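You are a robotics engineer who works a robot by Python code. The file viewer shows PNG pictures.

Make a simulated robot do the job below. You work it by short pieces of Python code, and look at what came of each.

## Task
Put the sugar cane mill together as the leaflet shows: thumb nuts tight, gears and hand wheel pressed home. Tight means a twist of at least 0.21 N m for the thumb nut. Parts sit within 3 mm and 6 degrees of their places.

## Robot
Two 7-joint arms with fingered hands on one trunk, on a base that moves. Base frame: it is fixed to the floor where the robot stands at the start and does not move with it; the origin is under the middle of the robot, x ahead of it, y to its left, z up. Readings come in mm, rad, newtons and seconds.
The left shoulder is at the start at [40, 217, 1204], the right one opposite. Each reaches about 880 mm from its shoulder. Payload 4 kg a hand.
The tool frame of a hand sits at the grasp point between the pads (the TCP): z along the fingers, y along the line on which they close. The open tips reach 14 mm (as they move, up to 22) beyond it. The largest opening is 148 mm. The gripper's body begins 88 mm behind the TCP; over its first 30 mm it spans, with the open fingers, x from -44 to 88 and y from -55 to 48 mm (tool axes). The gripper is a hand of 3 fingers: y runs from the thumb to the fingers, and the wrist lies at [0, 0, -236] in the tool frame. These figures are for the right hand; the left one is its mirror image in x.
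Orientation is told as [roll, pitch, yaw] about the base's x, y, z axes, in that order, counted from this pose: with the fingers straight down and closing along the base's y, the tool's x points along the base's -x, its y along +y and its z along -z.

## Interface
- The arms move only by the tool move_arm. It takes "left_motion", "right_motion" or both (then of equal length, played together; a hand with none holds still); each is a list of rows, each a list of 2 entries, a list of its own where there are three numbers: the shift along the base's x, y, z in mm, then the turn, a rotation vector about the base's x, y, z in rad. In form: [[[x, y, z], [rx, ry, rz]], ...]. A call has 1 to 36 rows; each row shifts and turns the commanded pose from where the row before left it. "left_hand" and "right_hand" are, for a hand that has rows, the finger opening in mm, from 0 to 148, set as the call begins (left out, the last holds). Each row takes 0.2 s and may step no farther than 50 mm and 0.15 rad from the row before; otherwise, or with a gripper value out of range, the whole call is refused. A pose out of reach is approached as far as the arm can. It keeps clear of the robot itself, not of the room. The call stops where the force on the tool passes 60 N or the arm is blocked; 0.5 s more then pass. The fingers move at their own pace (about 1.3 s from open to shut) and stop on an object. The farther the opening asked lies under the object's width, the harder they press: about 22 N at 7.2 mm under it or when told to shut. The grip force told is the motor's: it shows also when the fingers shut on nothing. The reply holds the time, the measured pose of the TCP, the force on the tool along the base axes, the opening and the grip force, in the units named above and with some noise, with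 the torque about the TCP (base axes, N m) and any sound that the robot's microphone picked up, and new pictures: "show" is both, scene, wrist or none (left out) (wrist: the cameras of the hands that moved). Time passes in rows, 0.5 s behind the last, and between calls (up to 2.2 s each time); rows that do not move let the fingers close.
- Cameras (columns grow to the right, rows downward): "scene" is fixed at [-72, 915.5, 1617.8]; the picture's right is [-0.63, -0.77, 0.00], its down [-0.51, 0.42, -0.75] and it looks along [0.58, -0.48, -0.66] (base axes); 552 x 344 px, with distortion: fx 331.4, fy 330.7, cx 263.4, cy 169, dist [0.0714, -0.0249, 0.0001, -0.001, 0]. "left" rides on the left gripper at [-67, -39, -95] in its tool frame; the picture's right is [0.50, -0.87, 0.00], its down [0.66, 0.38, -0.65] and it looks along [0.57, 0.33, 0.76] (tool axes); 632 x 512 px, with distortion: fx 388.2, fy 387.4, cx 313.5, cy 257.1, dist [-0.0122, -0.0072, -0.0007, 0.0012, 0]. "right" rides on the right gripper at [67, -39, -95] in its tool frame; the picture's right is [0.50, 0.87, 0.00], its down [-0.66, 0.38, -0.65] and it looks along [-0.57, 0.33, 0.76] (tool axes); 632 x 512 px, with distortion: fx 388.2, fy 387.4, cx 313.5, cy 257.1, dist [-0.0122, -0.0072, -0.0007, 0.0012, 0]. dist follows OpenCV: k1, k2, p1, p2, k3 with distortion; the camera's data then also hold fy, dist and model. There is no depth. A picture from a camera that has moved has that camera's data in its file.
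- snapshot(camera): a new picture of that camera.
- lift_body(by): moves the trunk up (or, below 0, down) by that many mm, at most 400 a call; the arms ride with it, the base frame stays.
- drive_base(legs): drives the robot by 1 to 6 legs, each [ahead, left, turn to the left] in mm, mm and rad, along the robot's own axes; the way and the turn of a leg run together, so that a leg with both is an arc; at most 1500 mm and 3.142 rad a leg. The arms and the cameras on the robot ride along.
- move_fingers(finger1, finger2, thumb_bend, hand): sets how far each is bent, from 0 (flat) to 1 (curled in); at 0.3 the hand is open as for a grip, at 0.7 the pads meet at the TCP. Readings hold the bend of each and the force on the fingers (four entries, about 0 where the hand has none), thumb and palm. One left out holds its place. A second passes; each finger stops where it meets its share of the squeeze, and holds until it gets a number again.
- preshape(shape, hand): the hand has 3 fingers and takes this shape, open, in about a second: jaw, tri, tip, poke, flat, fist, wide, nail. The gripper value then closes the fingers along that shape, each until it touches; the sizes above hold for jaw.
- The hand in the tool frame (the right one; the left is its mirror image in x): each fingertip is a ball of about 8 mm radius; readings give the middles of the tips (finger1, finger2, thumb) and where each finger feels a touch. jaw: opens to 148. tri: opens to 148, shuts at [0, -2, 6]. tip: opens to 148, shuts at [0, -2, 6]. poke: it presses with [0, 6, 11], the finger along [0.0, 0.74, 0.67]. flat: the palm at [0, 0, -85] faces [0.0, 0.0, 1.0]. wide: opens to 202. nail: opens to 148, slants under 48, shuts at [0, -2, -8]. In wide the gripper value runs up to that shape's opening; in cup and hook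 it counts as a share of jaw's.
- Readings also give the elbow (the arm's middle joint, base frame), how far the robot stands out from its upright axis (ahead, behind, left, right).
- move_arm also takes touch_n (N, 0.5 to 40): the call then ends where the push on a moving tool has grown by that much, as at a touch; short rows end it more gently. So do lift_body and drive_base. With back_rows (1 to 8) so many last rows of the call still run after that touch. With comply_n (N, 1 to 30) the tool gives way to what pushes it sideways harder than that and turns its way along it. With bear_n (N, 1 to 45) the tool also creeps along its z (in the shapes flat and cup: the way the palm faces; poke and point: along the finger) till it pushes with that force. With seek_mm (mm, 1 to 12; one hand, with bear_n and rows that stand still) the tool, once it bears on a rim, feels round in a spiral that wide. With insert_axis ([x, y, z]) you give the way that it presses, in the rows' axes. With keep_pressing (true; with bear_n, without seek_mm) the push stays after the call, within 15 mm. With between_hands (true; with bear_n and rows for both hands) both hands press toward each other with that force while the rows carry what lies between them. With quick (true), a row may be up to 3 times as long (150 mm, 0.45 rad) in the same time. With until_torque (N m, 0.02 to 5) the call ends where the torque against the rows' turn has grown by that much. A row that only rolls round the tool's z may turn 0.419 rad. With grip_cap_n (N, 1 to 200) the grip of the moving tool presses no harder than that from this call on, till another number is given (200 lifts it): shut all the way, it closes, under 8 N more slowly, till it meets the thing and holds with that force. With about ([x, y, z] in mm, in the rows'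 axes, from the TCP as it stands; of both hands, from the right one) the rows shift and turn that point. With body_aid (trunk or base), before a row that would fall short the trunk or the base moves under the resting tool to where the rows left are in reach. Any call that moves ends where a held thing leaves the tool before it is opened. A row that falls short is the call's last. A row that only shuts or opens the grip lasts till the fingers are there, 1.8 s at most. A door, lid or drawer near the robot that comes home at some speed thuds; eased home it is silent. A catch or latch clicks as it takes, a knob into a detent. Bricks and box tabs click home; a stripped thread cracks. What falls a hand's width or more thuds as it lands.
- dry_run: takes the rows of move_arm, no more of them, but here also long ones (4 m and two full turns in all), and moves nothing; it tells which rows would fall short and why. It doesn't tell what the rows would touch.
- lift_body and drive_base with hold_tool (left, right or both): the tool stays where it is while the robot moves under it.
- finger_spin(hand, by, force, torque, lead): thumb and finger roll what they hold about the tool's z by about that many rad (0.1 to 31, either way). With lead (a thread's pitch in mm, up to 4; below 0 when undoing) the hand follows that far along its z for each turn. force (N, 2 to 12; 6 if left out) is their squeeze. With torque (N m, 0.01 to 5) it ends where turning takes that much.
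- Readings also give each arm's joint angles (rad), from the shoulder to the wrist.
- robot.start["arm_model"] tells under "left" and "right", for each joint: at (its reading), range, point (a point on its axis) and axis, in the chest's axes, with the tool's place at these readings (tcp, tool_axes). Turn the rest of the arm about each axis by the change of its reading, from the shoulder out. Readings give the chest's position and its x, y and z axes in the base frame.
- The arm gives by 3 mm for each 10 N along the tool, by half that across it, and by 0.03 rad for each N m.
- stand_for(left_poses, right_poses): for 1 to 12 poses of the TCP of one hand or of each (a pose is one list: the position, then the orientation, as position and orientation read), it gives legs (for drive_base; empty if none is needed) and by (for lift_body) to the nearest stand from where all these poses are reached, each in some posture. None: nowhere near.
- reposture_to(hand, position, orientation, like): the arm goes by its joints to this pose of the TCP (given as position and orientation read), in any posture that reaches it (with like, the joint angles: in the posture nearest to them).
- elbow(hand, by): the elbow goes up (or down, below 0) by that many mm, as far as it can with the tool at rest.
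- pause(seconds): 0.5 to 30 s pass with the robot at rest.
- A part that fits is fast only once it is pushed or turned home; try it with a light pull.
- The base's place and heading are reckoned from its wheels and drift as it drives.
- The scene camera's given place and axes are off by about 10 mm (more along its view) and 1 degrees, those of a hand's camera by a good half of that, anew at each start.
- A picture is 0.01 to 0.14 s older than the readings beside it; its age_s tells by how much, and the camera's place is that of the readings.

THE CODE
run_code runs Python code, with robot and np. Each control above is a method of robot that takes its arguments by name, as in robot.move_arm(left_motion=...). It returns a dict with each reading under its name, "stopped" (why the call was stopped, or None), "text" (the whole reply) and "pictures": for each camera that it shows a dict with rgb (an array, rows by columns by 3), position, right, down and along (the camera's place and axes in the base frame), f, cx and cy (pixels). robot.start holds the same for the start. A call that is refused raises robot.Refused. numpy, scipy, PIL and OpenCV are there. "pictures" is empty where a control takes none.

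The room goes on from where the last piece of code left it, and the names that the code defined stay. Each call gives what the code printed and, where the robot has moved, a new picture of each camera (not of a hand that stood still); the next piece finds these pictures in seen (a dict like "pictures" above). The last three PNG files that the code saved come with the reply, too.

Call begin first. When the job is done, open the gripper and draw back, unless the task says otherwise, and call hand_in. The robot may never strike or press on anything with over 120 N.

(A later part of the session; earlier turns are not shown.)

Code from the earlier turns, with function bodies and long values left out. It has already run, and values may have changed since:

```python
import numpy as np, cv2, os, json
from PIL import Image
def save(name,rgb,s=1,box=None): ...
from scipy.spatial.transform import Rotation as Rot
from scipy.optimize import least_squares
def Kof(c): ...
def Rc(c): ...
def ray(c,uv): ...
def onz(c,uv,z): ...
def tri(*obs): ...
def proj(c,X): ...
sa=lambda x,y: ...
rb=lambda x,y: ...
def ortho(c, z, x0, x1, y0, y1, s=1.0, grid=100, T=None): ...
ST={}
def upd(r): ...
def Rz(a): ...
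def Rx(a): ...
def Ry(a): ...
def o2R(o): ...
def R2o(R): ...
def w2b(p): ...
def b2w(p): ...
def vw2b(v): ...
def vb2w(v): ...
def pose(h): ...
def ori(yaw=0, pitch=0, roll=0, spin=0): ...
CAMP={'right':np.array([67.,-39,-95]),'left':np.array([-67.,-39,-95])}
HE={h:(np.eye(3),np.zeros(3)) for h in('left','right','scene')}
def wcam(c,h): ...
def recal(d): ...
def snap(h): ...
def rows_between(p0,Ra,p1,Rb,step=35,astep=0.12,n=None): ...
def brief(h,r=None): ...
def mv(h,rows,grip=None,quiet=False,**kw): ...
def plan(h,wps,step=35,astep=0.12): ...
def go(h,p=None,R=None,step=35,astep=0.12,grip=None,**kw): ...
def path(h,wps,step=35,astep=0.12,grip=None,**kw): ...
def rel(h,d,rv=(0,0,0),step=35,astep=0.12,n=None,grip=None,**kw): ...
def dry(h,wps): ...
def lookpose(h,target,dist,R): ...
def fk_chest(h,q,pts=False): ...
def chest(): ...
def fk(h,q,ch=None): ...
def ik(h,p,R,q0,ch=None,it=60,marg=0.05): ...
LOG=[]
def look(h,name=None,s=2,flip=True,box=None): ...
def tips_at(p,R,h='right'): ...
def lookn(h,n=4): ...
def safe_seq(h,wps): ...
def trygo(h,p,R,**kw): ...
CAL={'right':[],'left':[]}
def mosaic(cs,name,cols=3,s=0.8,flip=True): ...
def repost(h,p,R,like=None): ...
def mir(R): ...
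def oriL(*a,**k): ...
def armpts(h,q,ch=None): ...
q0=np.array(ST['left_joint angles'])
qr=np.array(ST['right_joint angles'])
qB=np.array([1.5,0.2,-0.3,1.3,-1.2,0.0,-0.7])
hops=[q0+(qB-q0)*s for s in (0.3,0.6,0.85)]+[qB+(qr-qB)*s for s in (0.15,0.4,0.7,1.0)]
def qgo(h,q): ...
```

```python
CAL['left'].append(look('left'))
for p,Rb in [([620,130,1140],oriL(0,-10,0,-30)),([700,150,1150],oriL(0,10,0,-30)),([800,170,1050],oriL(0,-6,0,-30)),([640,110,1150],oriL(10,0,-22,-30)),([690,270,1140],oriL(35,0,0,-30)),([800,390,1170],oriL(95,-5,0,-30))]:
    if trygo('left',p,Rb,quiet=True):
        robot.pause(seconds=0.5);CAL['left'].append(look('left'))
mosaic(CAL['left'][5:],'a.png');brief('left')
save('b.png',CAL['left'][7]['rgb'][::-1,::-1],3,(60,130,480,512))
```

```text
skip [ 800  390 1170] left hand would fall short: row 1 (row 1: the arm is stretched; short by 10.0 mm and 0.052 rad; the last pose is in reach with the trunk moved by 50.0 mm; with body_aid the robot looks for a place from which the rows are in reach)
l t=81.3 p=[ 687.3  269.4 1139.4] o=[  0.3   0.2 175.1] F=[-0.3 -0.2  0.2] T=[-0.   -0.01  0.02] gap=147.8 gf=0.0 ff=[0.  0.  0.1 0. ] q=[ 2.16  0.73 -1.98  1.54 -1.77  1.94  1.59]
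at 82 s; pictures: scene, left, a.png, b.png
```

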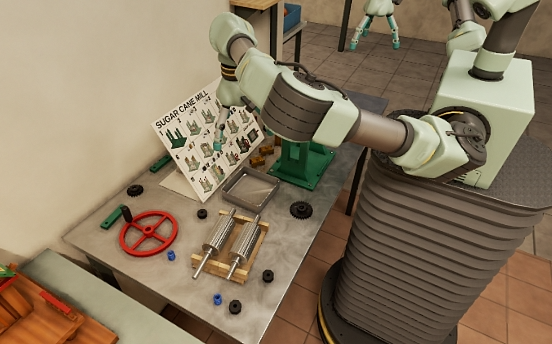

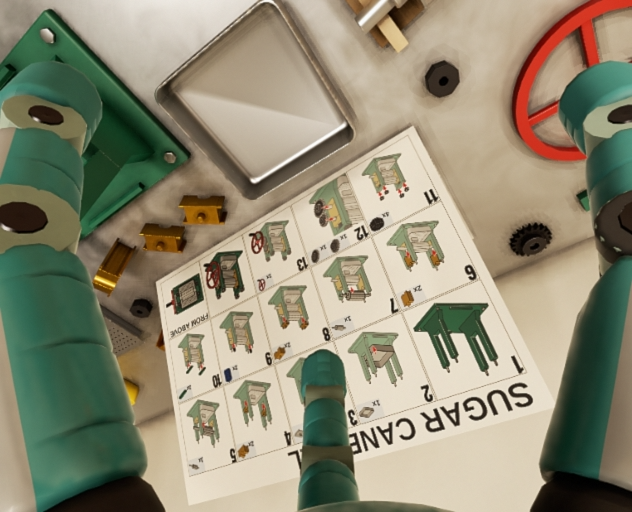

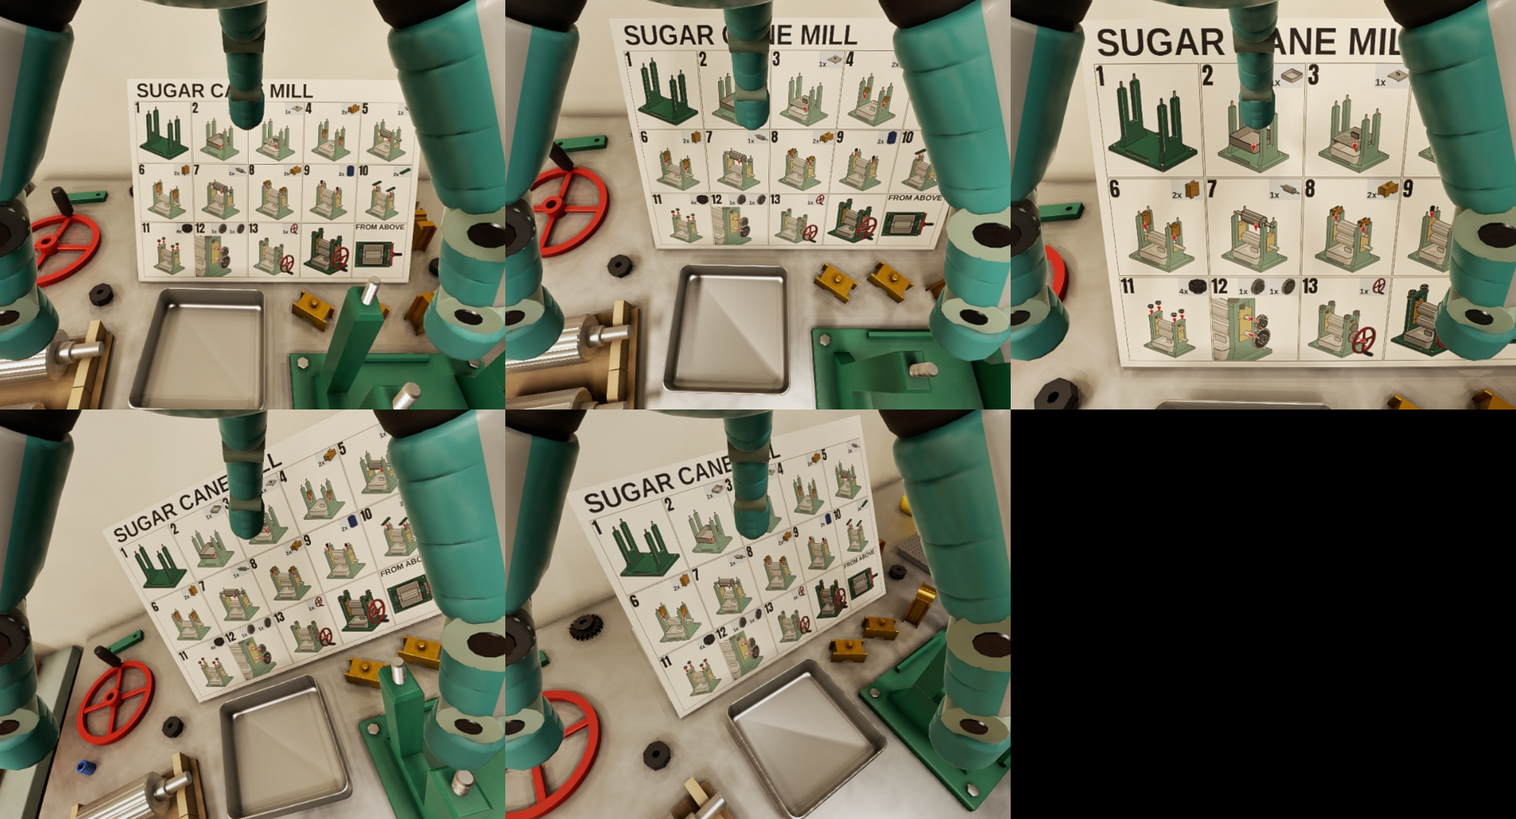

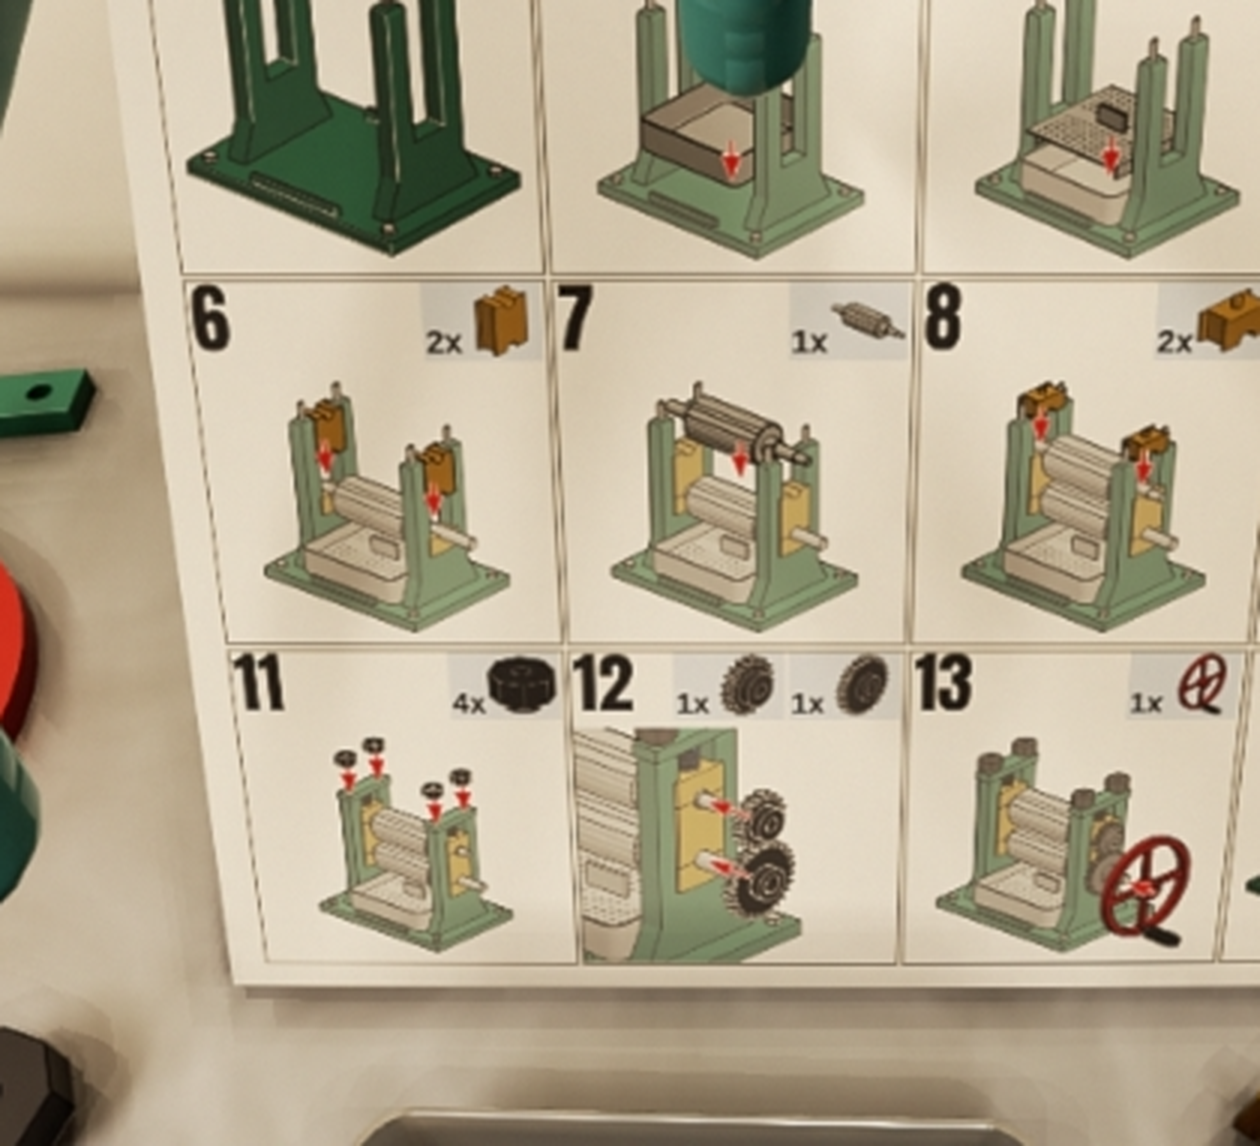

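```python
LF=dict(o=np.array([817,307,815.]),ex=np.array([0,-1,0.]),ey=np.array([0.5,0,0.866]))
def rectify(c,LF,s=1.5):
    a=np.arange(-10,430,1/s);b=np.arange(310,-10,-1/s);A,B=np.meshgrid(a,b)
    X=LF['o']+A[...,None]*LF['ex']+B[...,None]*LF['ey']
    uv=proj(c,X).astype(np.float32)
    im=cv2.remap(np.ascontiguousarray(c['rgb']),uv[...,0],uv[...,1],cv2.INTER_CUBIC)
    return im,uv
def match_leaf(c,refg,pts,w=16,sr=22,thr=0.85):
    im,uv=rectify(c,LF);g=cv2.GaussianBlur(cv2.cvtColor(im,cv2.COLOR_RGB2GRAY).astype(np.float32),(0,0),1.0)
    out={}
    for k,(x,y) in enumerate(pts):
        if x-w-sr<0 or y-w-sr<0 or x+w+sr>=g.shape[1] or y+w+sr>=g.shape[0]: continue
        m=cv2.matchTemplate(g[y-w-sr:y+w+sr+1,x-w-sr:x+w+sr+1],refg[y-w:y+w+1,x-w:x+w+1],cv2.TM_CCOEFF_NORMED)
        j,i=np.unravel_index(m.argmax(),m.shape)
        if m[j,i]<thr or min(i,j)==0 or max(i,j)==2*sr: continue
        dx=.5*(m[j,i-1]-m[j,i+1])/(m[j,i-1]-2*m[j,i]+m[j,i+1]);dy=.5*(m[j-1,i]-m[j+1,i])/(m[j-1,i]-2*m[j,i]+m[j+1,i])
        out[k]=cv2.getRectSubPix(np.ascontiguousarray(uv[...,0]),(1,1),(x+i-sr+dx,y+j-sr+dy))[0,0],cv2.getRectSubPix(np.ascontiguousarray(uv[...,1]),(1,1),(x+i-sr+dx,y+j-sr+dy))[0,0]
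    return out
views=CAL['right']+CAL['left']
def do_match():
    global refim,refg,lpts,refuv,obs
    refim,refuv=rectify(views[0],LF);refg=cv2.GaussianBlur(cv2.cvtColor(refim,cv2.COLOR_RGB2GRAY).astype(np.float32),(0,0),1.5)
    mask=np.zeros(refg.shape,np.uint8);mask[40:-40,40:-40]=255;mask[:110,290:400]=0
    lpts=cv2.goodFeaturesToTrack(refg,150,0.03,18,mask=mask,blockSize=11).reshape(-1,2).astype(int).tolist()
    obs=[match_leaf(c,refg,lpts) for c in views]
    print([len(o) for o in obs])
do_match()
def BA(sig_p=0.5,sig_r=0.0012):
    nv=len(views);npt=len(lpts)
    X0=np.array([LF['o']+(-10+x/1.5)*LF['ex']+(310-y/1.5)*LF['ey'] for x,y in lpts])
    n=np.cross(LF['ex'],LF['ey'])
    idx=[np.array(sorted(o)) for o in obs];uvs=[np.array([o[k] for k in sorted(o)]) for o in obs]
    def unpack(z):
        he={'right':z[:6],'left':z[6:12]};pl=z[12:15];dv=z[15:15+6*nv].reshape(nv,6);dp=z[15+6*nv:].reshape(npt,2)
        X=X0+dp[:,:1]*LF['ex']+dp[:,1:]*LF['ey'];d=X-X0.mean(0)
        X=X+np.outer(pl[0]+pl[1]*(d@LF['ex'])/100+pl[2]*(d@LF['ey'])/100,n)
        return he,dv,X
    def res(z,split=False):
        he,dv,X=unpack(z);r=[]
        for i,c in enumerate(views):
            if len(idx[i])<8: r.append(np.zeros(0));continue
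            e=he[c['h']]+dv[i]*[sig_p,sig_p,sig_p,sig_r*100,sig_r*100,sig_r*100];d=dict(c);R=c['R_raw']@Rot.from_rotvec(e[3:]/100).as_matrix()
            d['position']=c['p_raw']+c['R_raw']@e[:3];d['right'],d['down'],d['along']=R.T
            r.append(((proj(d,X[idx[i]])-uvs[i])/0.4).ravel())
        if split: return r
        return np.concatenate(r+[dv.ravel(),z[:12]/np.array([6,6,6,1,1,1]*2),z[15+6*nv:]/50])
    s=least_squares(res,np.zeros(15+6*nv+2*npt),loss='soft_l1',max_nfev=25)
    he,dv,X=unpack(s.x)
    print([round(float(np.median(np.abs(r))*0.4),2) if len(r) else None for r in res(s.x,True)])
    cov=np.linalg.inv(s.jac.T@s.jac);print(he,np.sqrt(np.diag(cov))[:12]);print('dv rms',np.sqrt((dv**2).mean(0)));print(dv.round(1))
    return he,X
he,X=BA()
```

```text
[150, 104, 147, 135, 144, 129, 150, 146, 79, 142, 111, 114, 129, 150, 132, 144, 125, 102, 136, 142]
[0.04, 0.08, 0.04, 0.05, 0.04, 0.04, 0.04, 0.04, 0.05, 0.04, 0.04, 0.03, 0.04, 0.04, 0.03, 0.03, 0.04, 0.08, 0.04, 0.04]
{'right': array([ 1.66 ,  4.252,  1.04 , -0.368,  0.5  , -1.047]), 'left': array([-4.777,  4.224, -3.197,  0.274,  0.298, -0.149])} [0.512 0.663 0.686 0.083 0.108 0.111 0.556 0.659 0.724 0.092 0.111 0.114]
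dv rms [0.782 1.093 1.229 0.822 0.617 0.864]
[[ 1.   1.3  0.4 -0.6 -0.3  0.8]
 [-1.3 -1.1 -0.2  1.  -0.5  1.8]
 [ 0.2  0.3 -1.  -0.2  0.5  0.3]
 [-0.2 -1.2 -0.4 -0.1 -0.5  0.1]
 [-0.5  0.9 -0.3  0.3 -0.2 -0.4]
 [-0.9  0.7  1.3  0.2  0.1 -0.9]
 [-0.1  0.  -2.9 -0.7  0.7  0.2]
 [-0.  -0.1  0.1  0.2 -0.2 -0.9]
 [ 1.4 -0.8  0.6 -0.3  0.4 -0.3]
 [ 0.6 -0.1  1.3  0.3  0.2 -0.2]
 [-0.  -0.1 -2.   0.9 -2.2 -1.7]
 [-0.1  1.1  1.  -1.8  0.2 -0.8]
 [ 0.  -0.8 -2.8  1.1  0.4  0.6]
 [ 0.7  0.3 -0.4 -0.6  0.2  1. ]
 [-0.   0.9 -0.  -1.4 -0.2  0.7]
 [ 0.6 -0.7 -0.4  0.9  0.8  0.4]
 [-0.4 -2.   0.2  0.3 -0.5 -1.2]
 [-2.3 -0.9  0.1  1.5  0.   0.6]
 [ 0.5  3.1  1.6 -0.6  0.2  0.4]
 [-0.2  0.3  0.9 -0.4 -0.  -1.3]]
at 82 s; pictures: none, as the robot has not moved
```

```python
for h in he: HE[h]=(Rot.from_rotvec(he[h][3:]/100).as_matrix(),he[h][:3].copy())
for c in LOG: recal(c)
LX=X.copy()
ctr=LX.mean(0);U,S_,Vt=np.linalg.svd(LX-ctr);print('leaf normal',Vt[2],ctr)
def lookn(h,n=3):
    cs=[]
    for i in range(n):
        upd(robot.pause(seconds=0.5));cs.append(snap(h))
    c=dict(cs[-1])
    c['rgb']=np.mean([x['rgb'] for x in cs],0).round().astype(np.uint8)
    c['p_raw']=np.mean([x['p_raw'] for x in cs],0)
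    c['R_raw']=Rot.from_matrix(np.array([x['R_raw'] for x in cs])).mean().as_matrix()
    c['spread']=np.std([x['p_raw'] for x in cs],0)
    c['base']=tuple(ST['robot x, y, heading']);c['tcp']=pose(h) if h!='scene' else None
    recal(c);LOG.append(c);return c
go('left',[540,360,1200],oriL(30),quiet=True)
MV=[]
for p,Rb in [([600,-290,1130],ori(90,0,0,-30)),([500,-150,1150],ori(40,10,0,-30)),([560,-40,1150],ori(0,25,0,-30))]:
    if trygo('right',p,Rb,quiet=True): MV.append(lookn('right'));print(MV[-1]['spread'])
for c,n in zip(MV,'abc'): save(n+'.png',c['rgb'],2)
```

```text
leaf normal [ 0.866  0.    -0.499] [891.634 100.136 948.785]
[0.044 0.018 0.047]
[0.045 0.15  0.047]
[0.2   0.133 0.047]
at 95 s; pictures: scene, right, left, a.png, b.png, c.png
```

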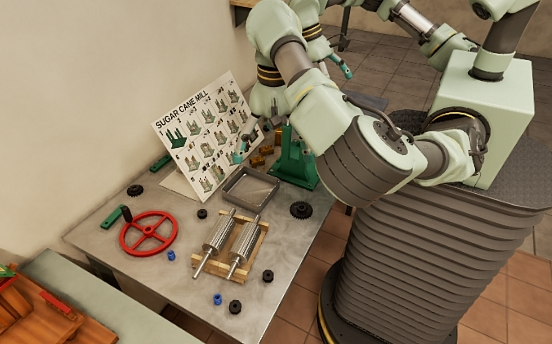

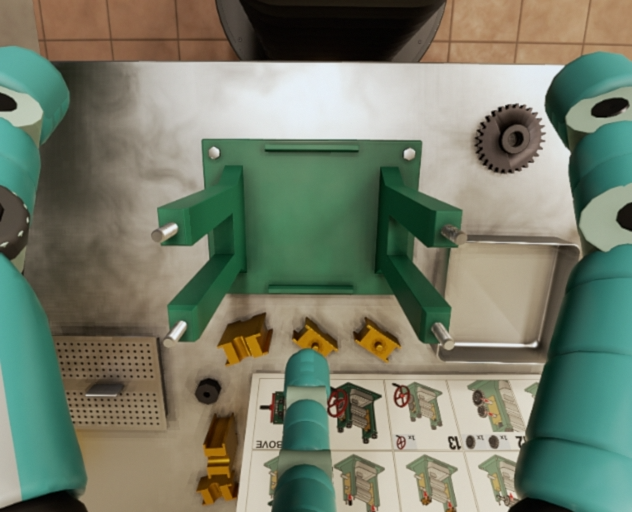

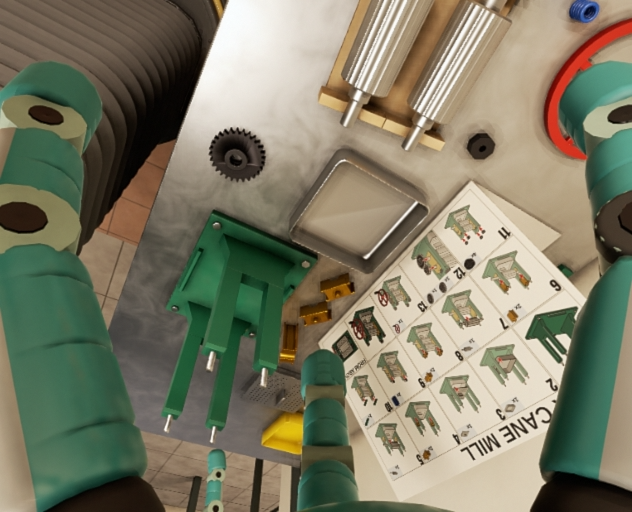

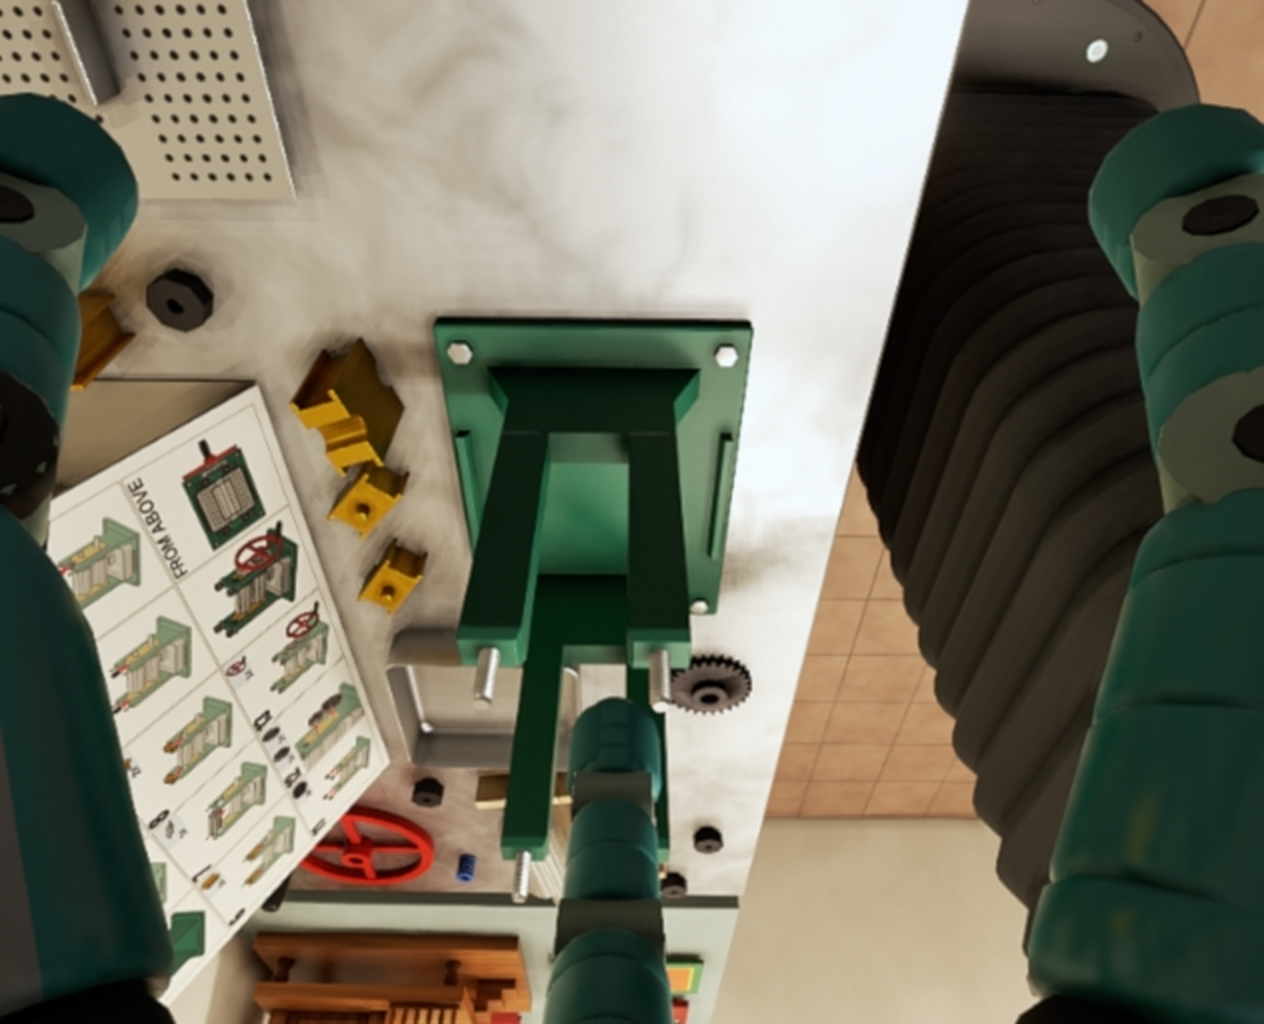

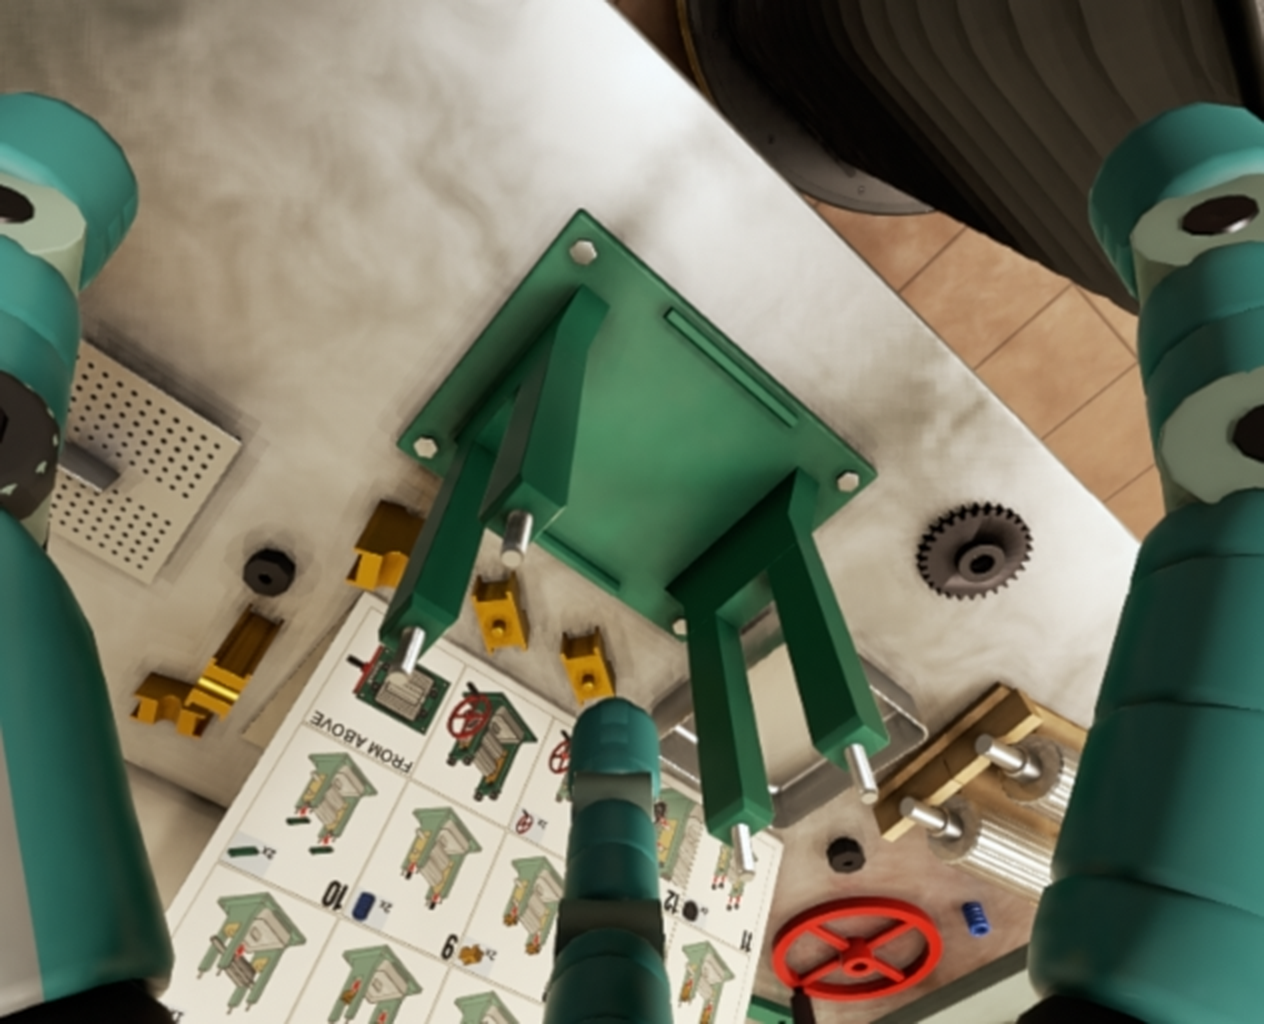

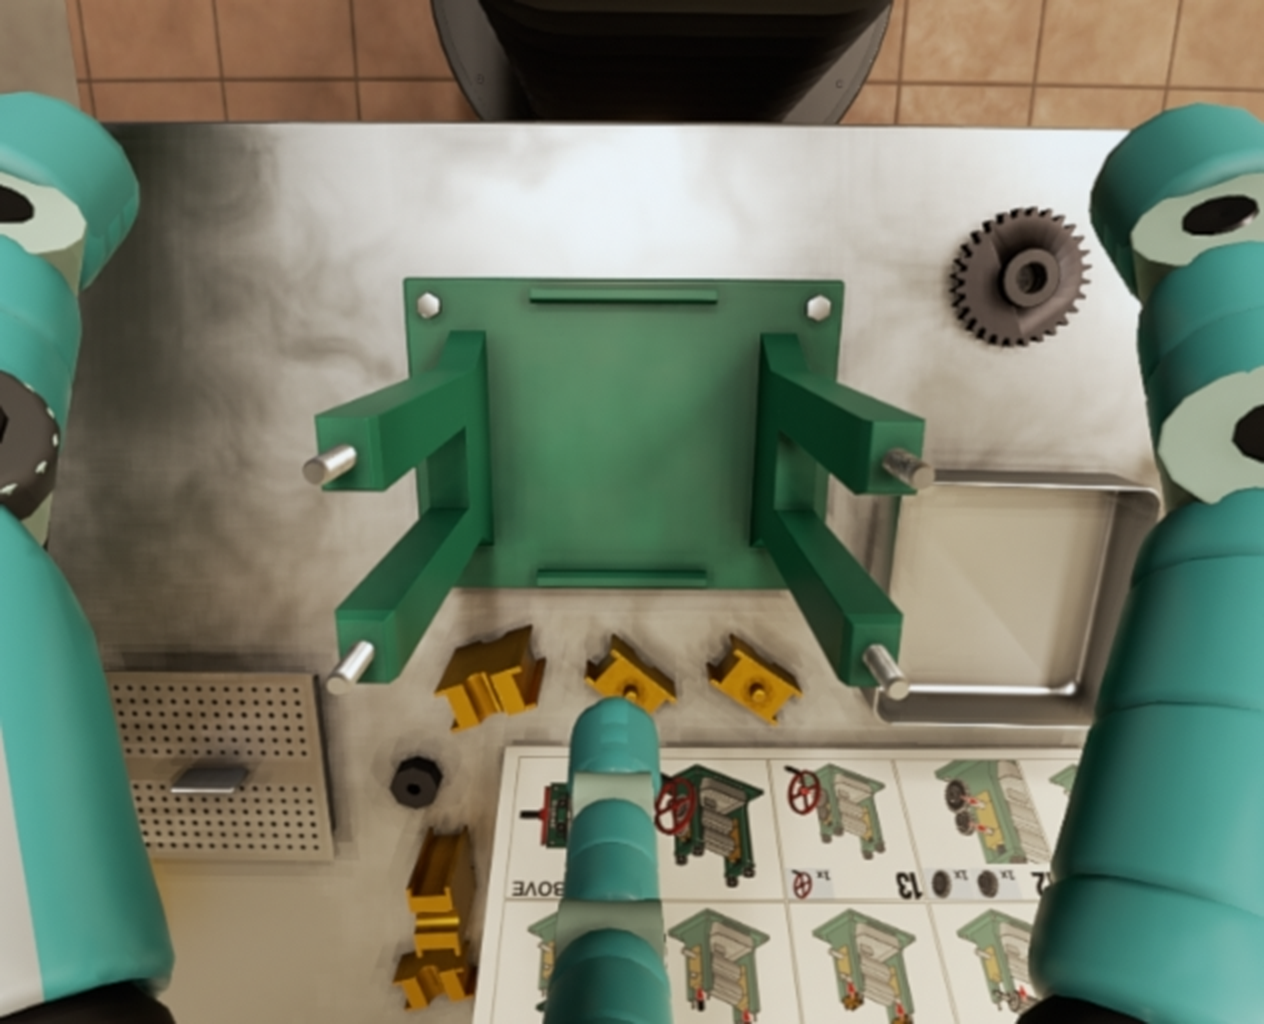

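```python
def px(x,y,s=2,box=(0,0)): return (box[0]+(x+.5)/s-.5,box[1]+(y+.5)/s-.5)
A,B,C=MV
def T3(n,*o):
    p,e=tri(*[(c,px(*uv)) for c,uv in o]);print(n,p.round(1),e.round(1));return p
T3('boltFR',(A,(726,355)),(B,(584,251)),(C,(428,305)))
T3('boltFL',(B,(847,482)),(C,(818,307)))
T3('boltBR',(A,(459,353)),(B,(425,447)))
T3('plateFR',(A,(752,326)),(B,(582,211)),(C,(404,279)))
T3('plateFL',(B,(877,472)),(C,(844,282)))
T3('plateBR',(A,(435,323)),(B,(397,445)))
T3('studFR',(A,(661,705)),(B,(512,556)),(C,(316,471)))
T3('studBR',(A,(483,696)),(B,(401,678)),(C,(338,682)))
T3('studFL',(B,(869,796)),(C,(922,476)))
T3('studBL',(A,(520,896)),(B,(746,873)),(C,(897,687)))
T3('postFR_fr',(A,(690,641)),(B,(524,481)),(C,(316,416)))
T3('postFR_fl',(A,(690,668)),(B,(566,511)),(C,(373,417)))
T3('postFR_br',(A,(627,640)),(B,(479,524)),(C,(322,489)))
T3('postBR_br',(A,(456,638)),(B,(380,640)),(C,(343,682)))
T3('postBR_fr',(A,(517,638)),(B,(413,604)),(C,(336,614)))
T3('slotR',(A,(548,433)),(C,(427,508)))
T3('slotL',(B,(718,611)),(C,(775,509)))
T3('ridgeF',(B,(667,318)),(C,(530,300)))
T3('ridgeF2',(B,(793,426)),(C,(717,302)))
T3('ridgeB2',(B,(617,592)),(C,(706,585)))
T3('gear',(B,(983,563)),(C,(1032,276)))
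T3('nut',(A,(176,306)),(B,(267,578)),(C,(414,788)))
T3('peg1',(A,(361,514)),(B,(497,632)))
T3('peg2',(A,(387,594)),(B,(588,683)),(C,(758,695)))
T3('leafBR',(A,(255,383)),(B,(365,592)),(C,(505,746)))
```

```text
boltFR [ 541.4 -144.6  837. ] [0.8 1.4 0.9]
boltFL [541.4  64.6 838.5] [0.2 0.2]
boltBR [ 692.1 -144.1  836.9] [1.1 1.1]
plateFR [ 527.8 -158.3  829.4] [0.5 1.7 1.3]
plateFL [527.6  81.6 824.4] [0.8 0.8]
plateBR [ 706.  -157.6  828.5] [0.2 0.2]
studFR [ 583.5 -124.6 1057.9] [0.8 1.1 0.4]
studBR [ 649.7 -124.6 1056.5] [0.7 1.  0.9]
studFL [ 583.6   45.3 1057.4] [0.6 0.6]
studBL [ 649.4   45.  1057.3] [0.5 1.  0.6]
postFR_fr [ 571.8 -132.4 1034.2] [0.8 1.  0.4]
postFR_fl [ 571.5 -115.  1034.1] [0.2 0.7 0.8]
postFR_br [ 595.4 -133.2 1034. ] [1.6 1.4 0.3]
postBR_br [ 661.7 -132.5 1034. ] [0.8 1.3 0.6]
postBR_fr [ 638.  -132.6 1034.1] [0.9 0.4 0.5]
slotR [ 637.6 -135.4  902.7] [0. 0.]
slotL [636.7  37.  897.9] [1.5 1.5]
ridgeF [538.1 -89.  842.1] [1.1 1.1]
ridgeF2 [538.1  10.7 839.7] [1.4 1.4]
ridgeB2 [699.2  11.1 838.9] [2.3 2.3]
gear [523.7 178.  838.4] [0.7 0.7]
nut [ 842.  -172.   839.1] [0.9 1.6 0.9]
peg1 [768.4 -33.3 851. ] [0.2 0.2]
peg2 [766.5  43.1 849.9] [0.4 1.5 1.3]
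leafBR [ 821.  -114.5  824.3] [1.4 1.5 0.9]
at 95 s; pictures: none, as the robot has not moved
```

```python
go('right',[560,-120,1250],ori(0),quiet=True)
Rv=oriL(90,-35,0,-30)
pv=lookpose('left',[560,-120,1290],300,Rv);print(pv,pv+Rv@CAMP['left'])
trygo('left',pv,Rv)
def hold(h,n=1,grip=None,**kw): return mv(h,[[[0,0,0],[0,0,0]]]*n,grip,**kw)
shots=[]
for shp in ['jaw','tri','tip','nail']:
    upd(robot.preshape(shape=shp,hand='right'))
    for g in [100,60,30,10,0]:
        hold('right',1,g,quiet=True);print(shp,g,ST['right_finger_gap'],ST['right_bend'],ST['right_fingertips'])
        if g in(30,) or (g==0 and shp in('jaw','nail')): shots.append(look('left'))
mosaic(shots,'a.png',3,0.9)
```

```text
[ 560.005   52.784 1330.389] [ 560.28   170.778 1363.742]
l t=101.0 p=[ 561.9   51.5 1327.9] o=[ 19.2  29.7 125.4] F=[ 1.   0.4 -0.5] T=[-0.01  0.01  0.04] gap=147.8 gf=0.0 ff=[0.1 0.  0.  0. ] q=[ 2.3   0.66 -1.54  1.71 -1.18  1.62  1.25]
   ["left joints allow a turn about the tool's z of: [4.189, -2.269]"]
jaw 100 99.8 [0.43, 0.43, 0.44] [[51.5, 28.9, 6.0], [-51.3, 29.5, 6.2], [0.0, -58.4, 5.7]]
jaw 60 59.8 [0.54, 0.54, 0.54] [[32.6, 19.5, 5.9], [-32.7, 19.3, 5.3], [-0.1, -38.2, 6.4]]
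jaw 30 30.0 [0.63, 0.63, 0.62] [[18.9, 10.9, 5.2], [-18.2, 10.8, 4.4], [0.0, -21.9, 5.3]]
jaw 10 9.2 [0.7, 0.7, 0.68] [[8.6, 4.0, 3.7], [-7.8, 3.5, 4.2], [0.1, -9.8, 5.6]]
jaw 0 0.1 [0.71, 0.71, 0.7] [[5.3, 3.1, 6.2], [-5.3, 4.0, 6.6], [0.5, -4.9, 6.1]]
tri 100 98.0 [0.43, 0.43, 0.44] [[50.1, 29.5, 5.7], [-50.2, 29.2, 5.7], [0.0, -57.7, 5.6]]
tri 60 58.4 [0.54, 0.54, 0.54] [[31.8, 19.5, 6.5], [-31.5, 18.0, 5.7], [-0.2, -36.0, 6.1]]
tri 30 30.4 [0.62, 0.62, 0.62] [[20.4, 11.3, 6.4], [-20.2, 12.3, 6.3], [0.0, -23.1, 5.5]]
tri 10 10.4 [0.68, 0.68, 0.67] [[11.0, 6.5, 5.6], [-10.2, 6.1, 4.3], [0.4, -12.7, 6.3]]
tri 0 0.1 [0.71, 0.71, 0.7] [[5.1, 3.1, 5.9], [-5.1, 2.4, 5.1], [0.0, -6.0, 5.1]]
tip 100 97.9 [0.43, 0.43, 0.44] [[50.2, 28.0, 6.4], [-49.8, 29.3, 6.3], [-0.6, -58.3, 5.2]]
tip 60 59.5 [0.53, 0.53, 0.54] [[32.1, 18.2, 6.4], [-33.8, 18.7, 6.3], [0.2, -37.5, 5.8]]
tip 30 30.3 [0.62, 0.62, 0.62] [[19.3, 11.2, 5.7], [-18.6, 11.2, 5.0], [-0.1, -22.9, 6.1]]
tip 10 10.4 [0.68, 0.68, 0.67] [[11.9, 6.3, 5.6], [-10.7, 5.4, 6.2], [0.2, -12.8, 6.5]]
tip 0 0.1 [0.7, 0.7, 0.7] [[4.8, 4.4, 5.9], [-6.3, 3.8, 6.1], [0.2, -6.2, 6.5]]
nail 100 99.9 [0.43, 0.43, 0.43] [[50.1, 28.1, 5.9], [-49.1, 27.8, 5.6], [0.5, -59.1, 6.6]]
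nail 60 58.7 [0.56, 0.56, 0.46] [[30.6, 19.1, -2.3], [-31.1, 18.2, -0.4], [0.8, -36.5, -0.6]]
nail 30 30.1 [0.67, 0.67, 0.55] [[20.3, 11.5, -8.2], [-18.9, 11.4, -8.0], [-0.5, -23.0, -8.1]]
nail 10 9.7 [0.73, 0.73, 0.61] [[10.1, 6.1, -9.0], [-10.4, 6.5, -9.2], [0.5, -13.1, -8.4]]
nail 0 0.2 [0.75, 0.75, 0.85] [[4.8, 4.0, -9.3], [-5.5, 4.2, -8.6], [-0.5, -5.2, -9.4]]
at 133 s; pictures: scene, right, left, a.png
```

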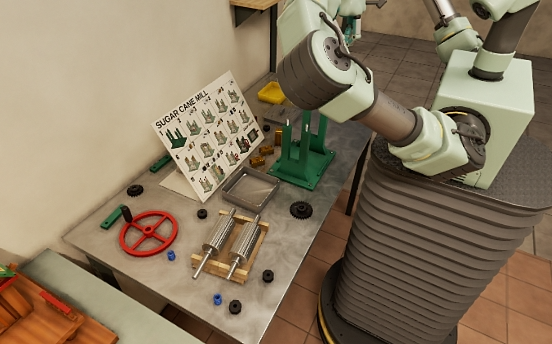

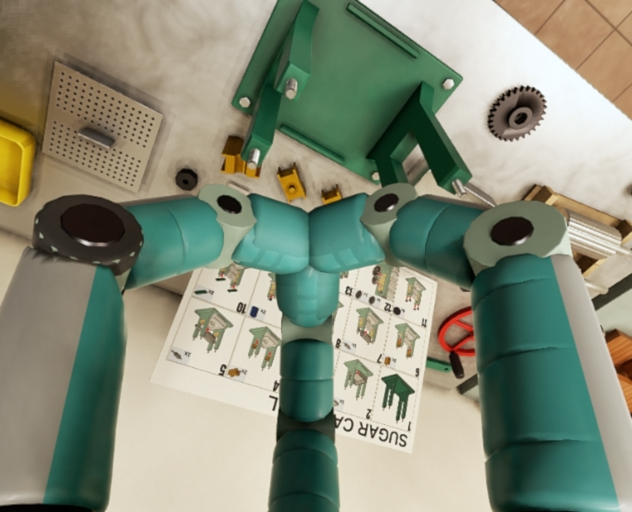

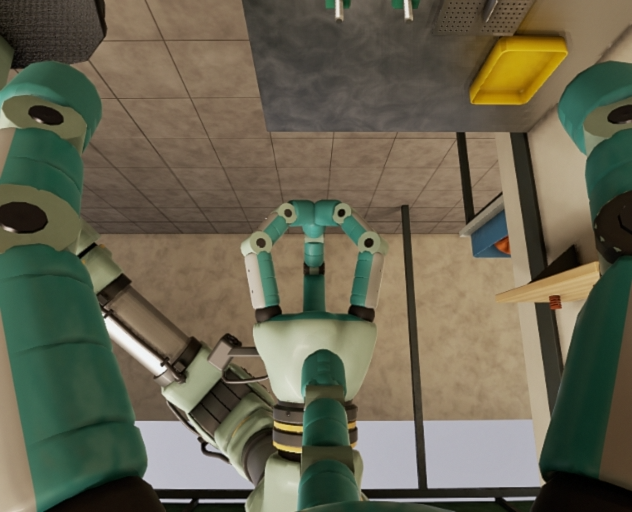

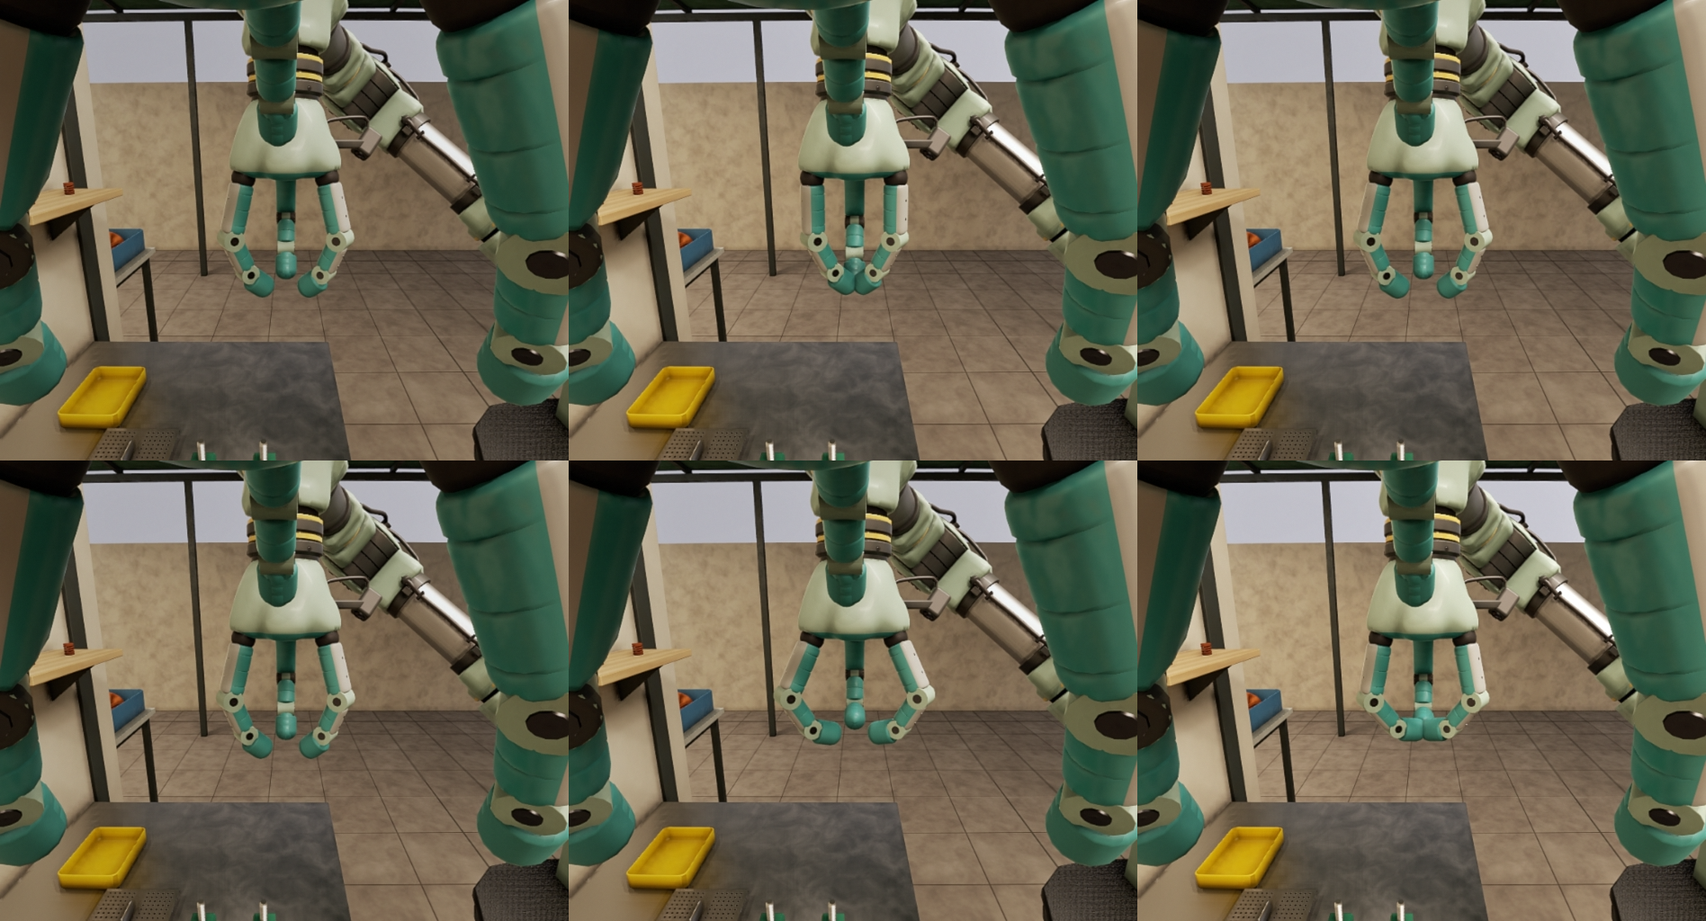

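```python
upd(robot.preshape(shape='jaw',hand='right'))
go('left',[520,330,1200],oriL(30),quiet=True)
go('right',[520,-300,1200],ori(60),quiet=True)
Rv=ori(110,-12,0,-30)
trygo('right',[390,-400,1170],Rv)
c=look('right');print(c['position'])
def draw(c,segs,name=None,s=2,box=None,col=(255,0,255),pts=None,flip=False,im=None,th=1):
    if box is None: box=(0,0,c['rgb'].shape[1],c['rgb'].shape[0])
    box=tuple(int(round(b)) for b in box)
    if im is None: im=np.array(Image.fromarray(c['rgb']).crop(box).resize((int((box[2]-box[0])*s),int((box[3]-box[1])*s)),Image.BICUBIC))
    f=lambda X:((proj(c,X)-box[:2]+.5)*s-.5)
    for sg in segs:
        sg=np.array(sg,float)
        if len(sg)==2: sg=np.linspace(sg[0],sg[1],8)
        uv=f(sg)
        if np.abs(uv).max()<2e4: cv2.polylines(im,[(uv*16).round().astype(np.int32)],False,col,th,cv2.LINE_AA,4)
    if pts is not None:
        for u in f(np.array(pts,float).reshape(-1,3)):
            if np.abs(u).max()<2e4: cv2.circle(im,tuple((u*16).round().astype(int).tolist()),40,(0,255,255),1,cv2.LINE_AA,4)
    if name: Image.fromarray(im[::-1,::-1] if flip else im).save(name)
    return im
draw(c,[[[u,v,819],[u,v,1060]] for u in(300,350,400) for v in(-80,)]+[[[450,-600,819],[450,600,819]]]+[[[u,-150,1060],[u,150,1060]] for u in (300,350,400)],'a.png',1.6)
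print(ST['stands out'],chest()[0])
```

```text
r t=140.2 p=[ 393.4 -400.9 1171. ] o=[  5.9 -10.1  79.5] F=[-0.5  0.3  0.2] T=[0.05 0.02 0.01] gap=146.8 gf=0.1 ff=[0.  0.  0.1 0.1] q=[ 2.87  1.54 -2.1   2.17 -2.16  2.89 -0.27]
   ["right joints allow a turn about the tool's z of: [0.0, 0.0]"]
[ 424.509 -488.098 1251.149]
[403.0, 276.0, 601.0, 649.0] [ 171.196   -0.582 1202.9  ]
at 140 s; pictures: scene, right, left, a.png
```

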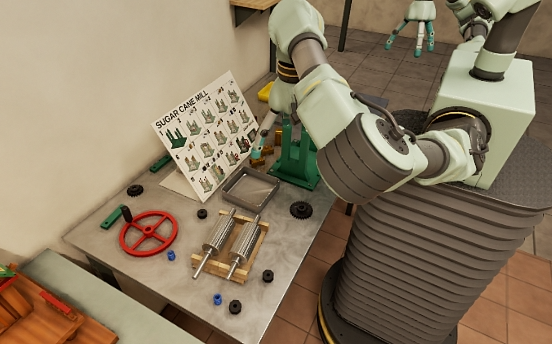

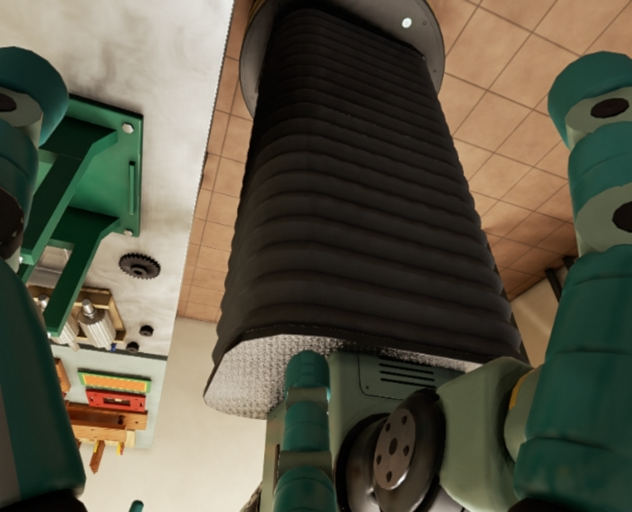

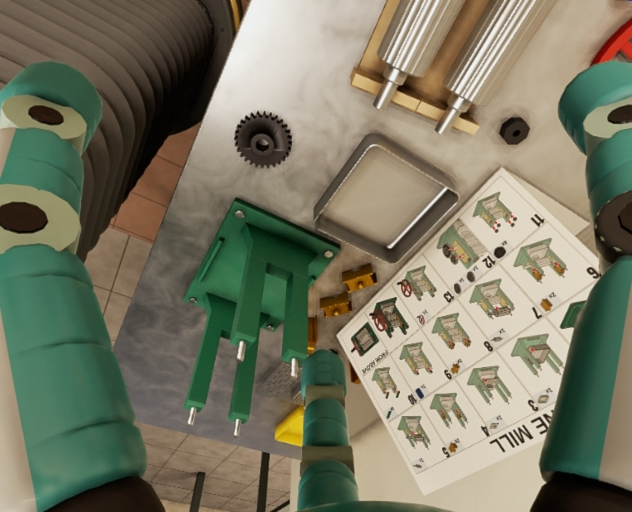

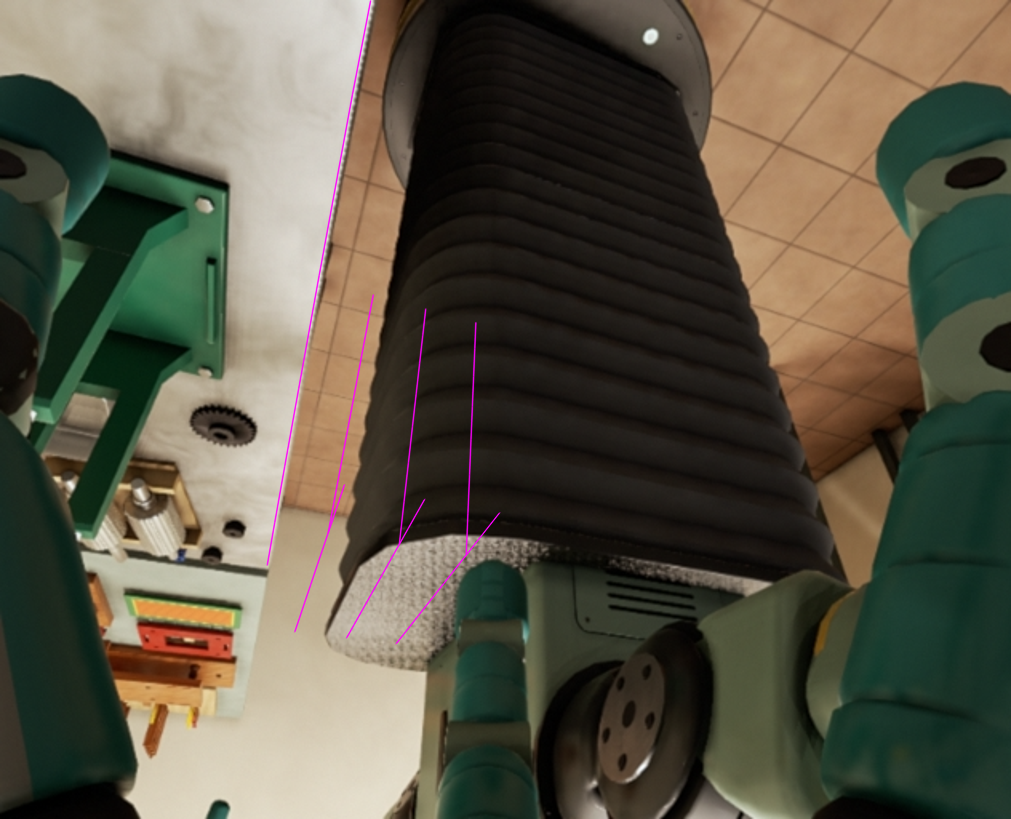

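```python
go('right',[520,-330,1200],ori(60),quiet=True)
SV=[]
for p,Rb in [([780,-300,1020],ori(20,0,0,-30)),([850,-300,1010],ori(60,-10,0,-30)),([720,-240,1000],ori(0,5,0,-30))]:
    if len(SV)==0: go('right',[720,-330,1150],Rb,quiet=True)
    if trygo('right',p,Rb): SV.append(lookn('right',2))
for c,n in zip(SV,'abc'): save(n+'.png',c['rgb'],2)
```

```text
r t=146.2 p=[ 782.2 -299.9 1021. ] o=[ -0.1  -0.1 -10.1] F=[0.2 0.3 0.1] T=[0.01 0.01 0.  ] gap=146.8 gf=0.2 ff=[0.  0.1 0.  0. ] q=[ 1.77  0.61 -1.79  1.12 -1.98  1.87  1.64]
   ["right joints allow a turn about the tool's z of: [1.396, -4.538]"]
r t=149.4 p=[ 850.2 -299.5 1009.4] o=[ 5.3 -8.5 29.5] F=[0.6 0.5 0.5] T=[ 0.02 -0.01 -0.03] gap=146.8 gf=0.2 ff=[0.1 0.1 0.  0. ] q=[ 1.68  0.44 -1.75  0.61 -1.81  1.77  0.65]
   ["right joints allow a turn about the tool's z of: [2.443, -3.665]"]
r t=152.7 p=[ 719.9 -241.  1000.3] o=[ -2.5   4.  -30. ] F=[-0.7 -1.  -0.2] T=[-0.   -0.01  0.  ] gap=146.8 gf=0.1 ff=[0.  0.  0.1 0. ] q=[ 1.73  0.64 -1.74  1.42 -2.    1.92  2.24]
   ["right joints allow a turn about the tool's z of: [1.222, -5.236]"]
at 154 s; pictures: scene, right, a.png, b.png, c.png
```

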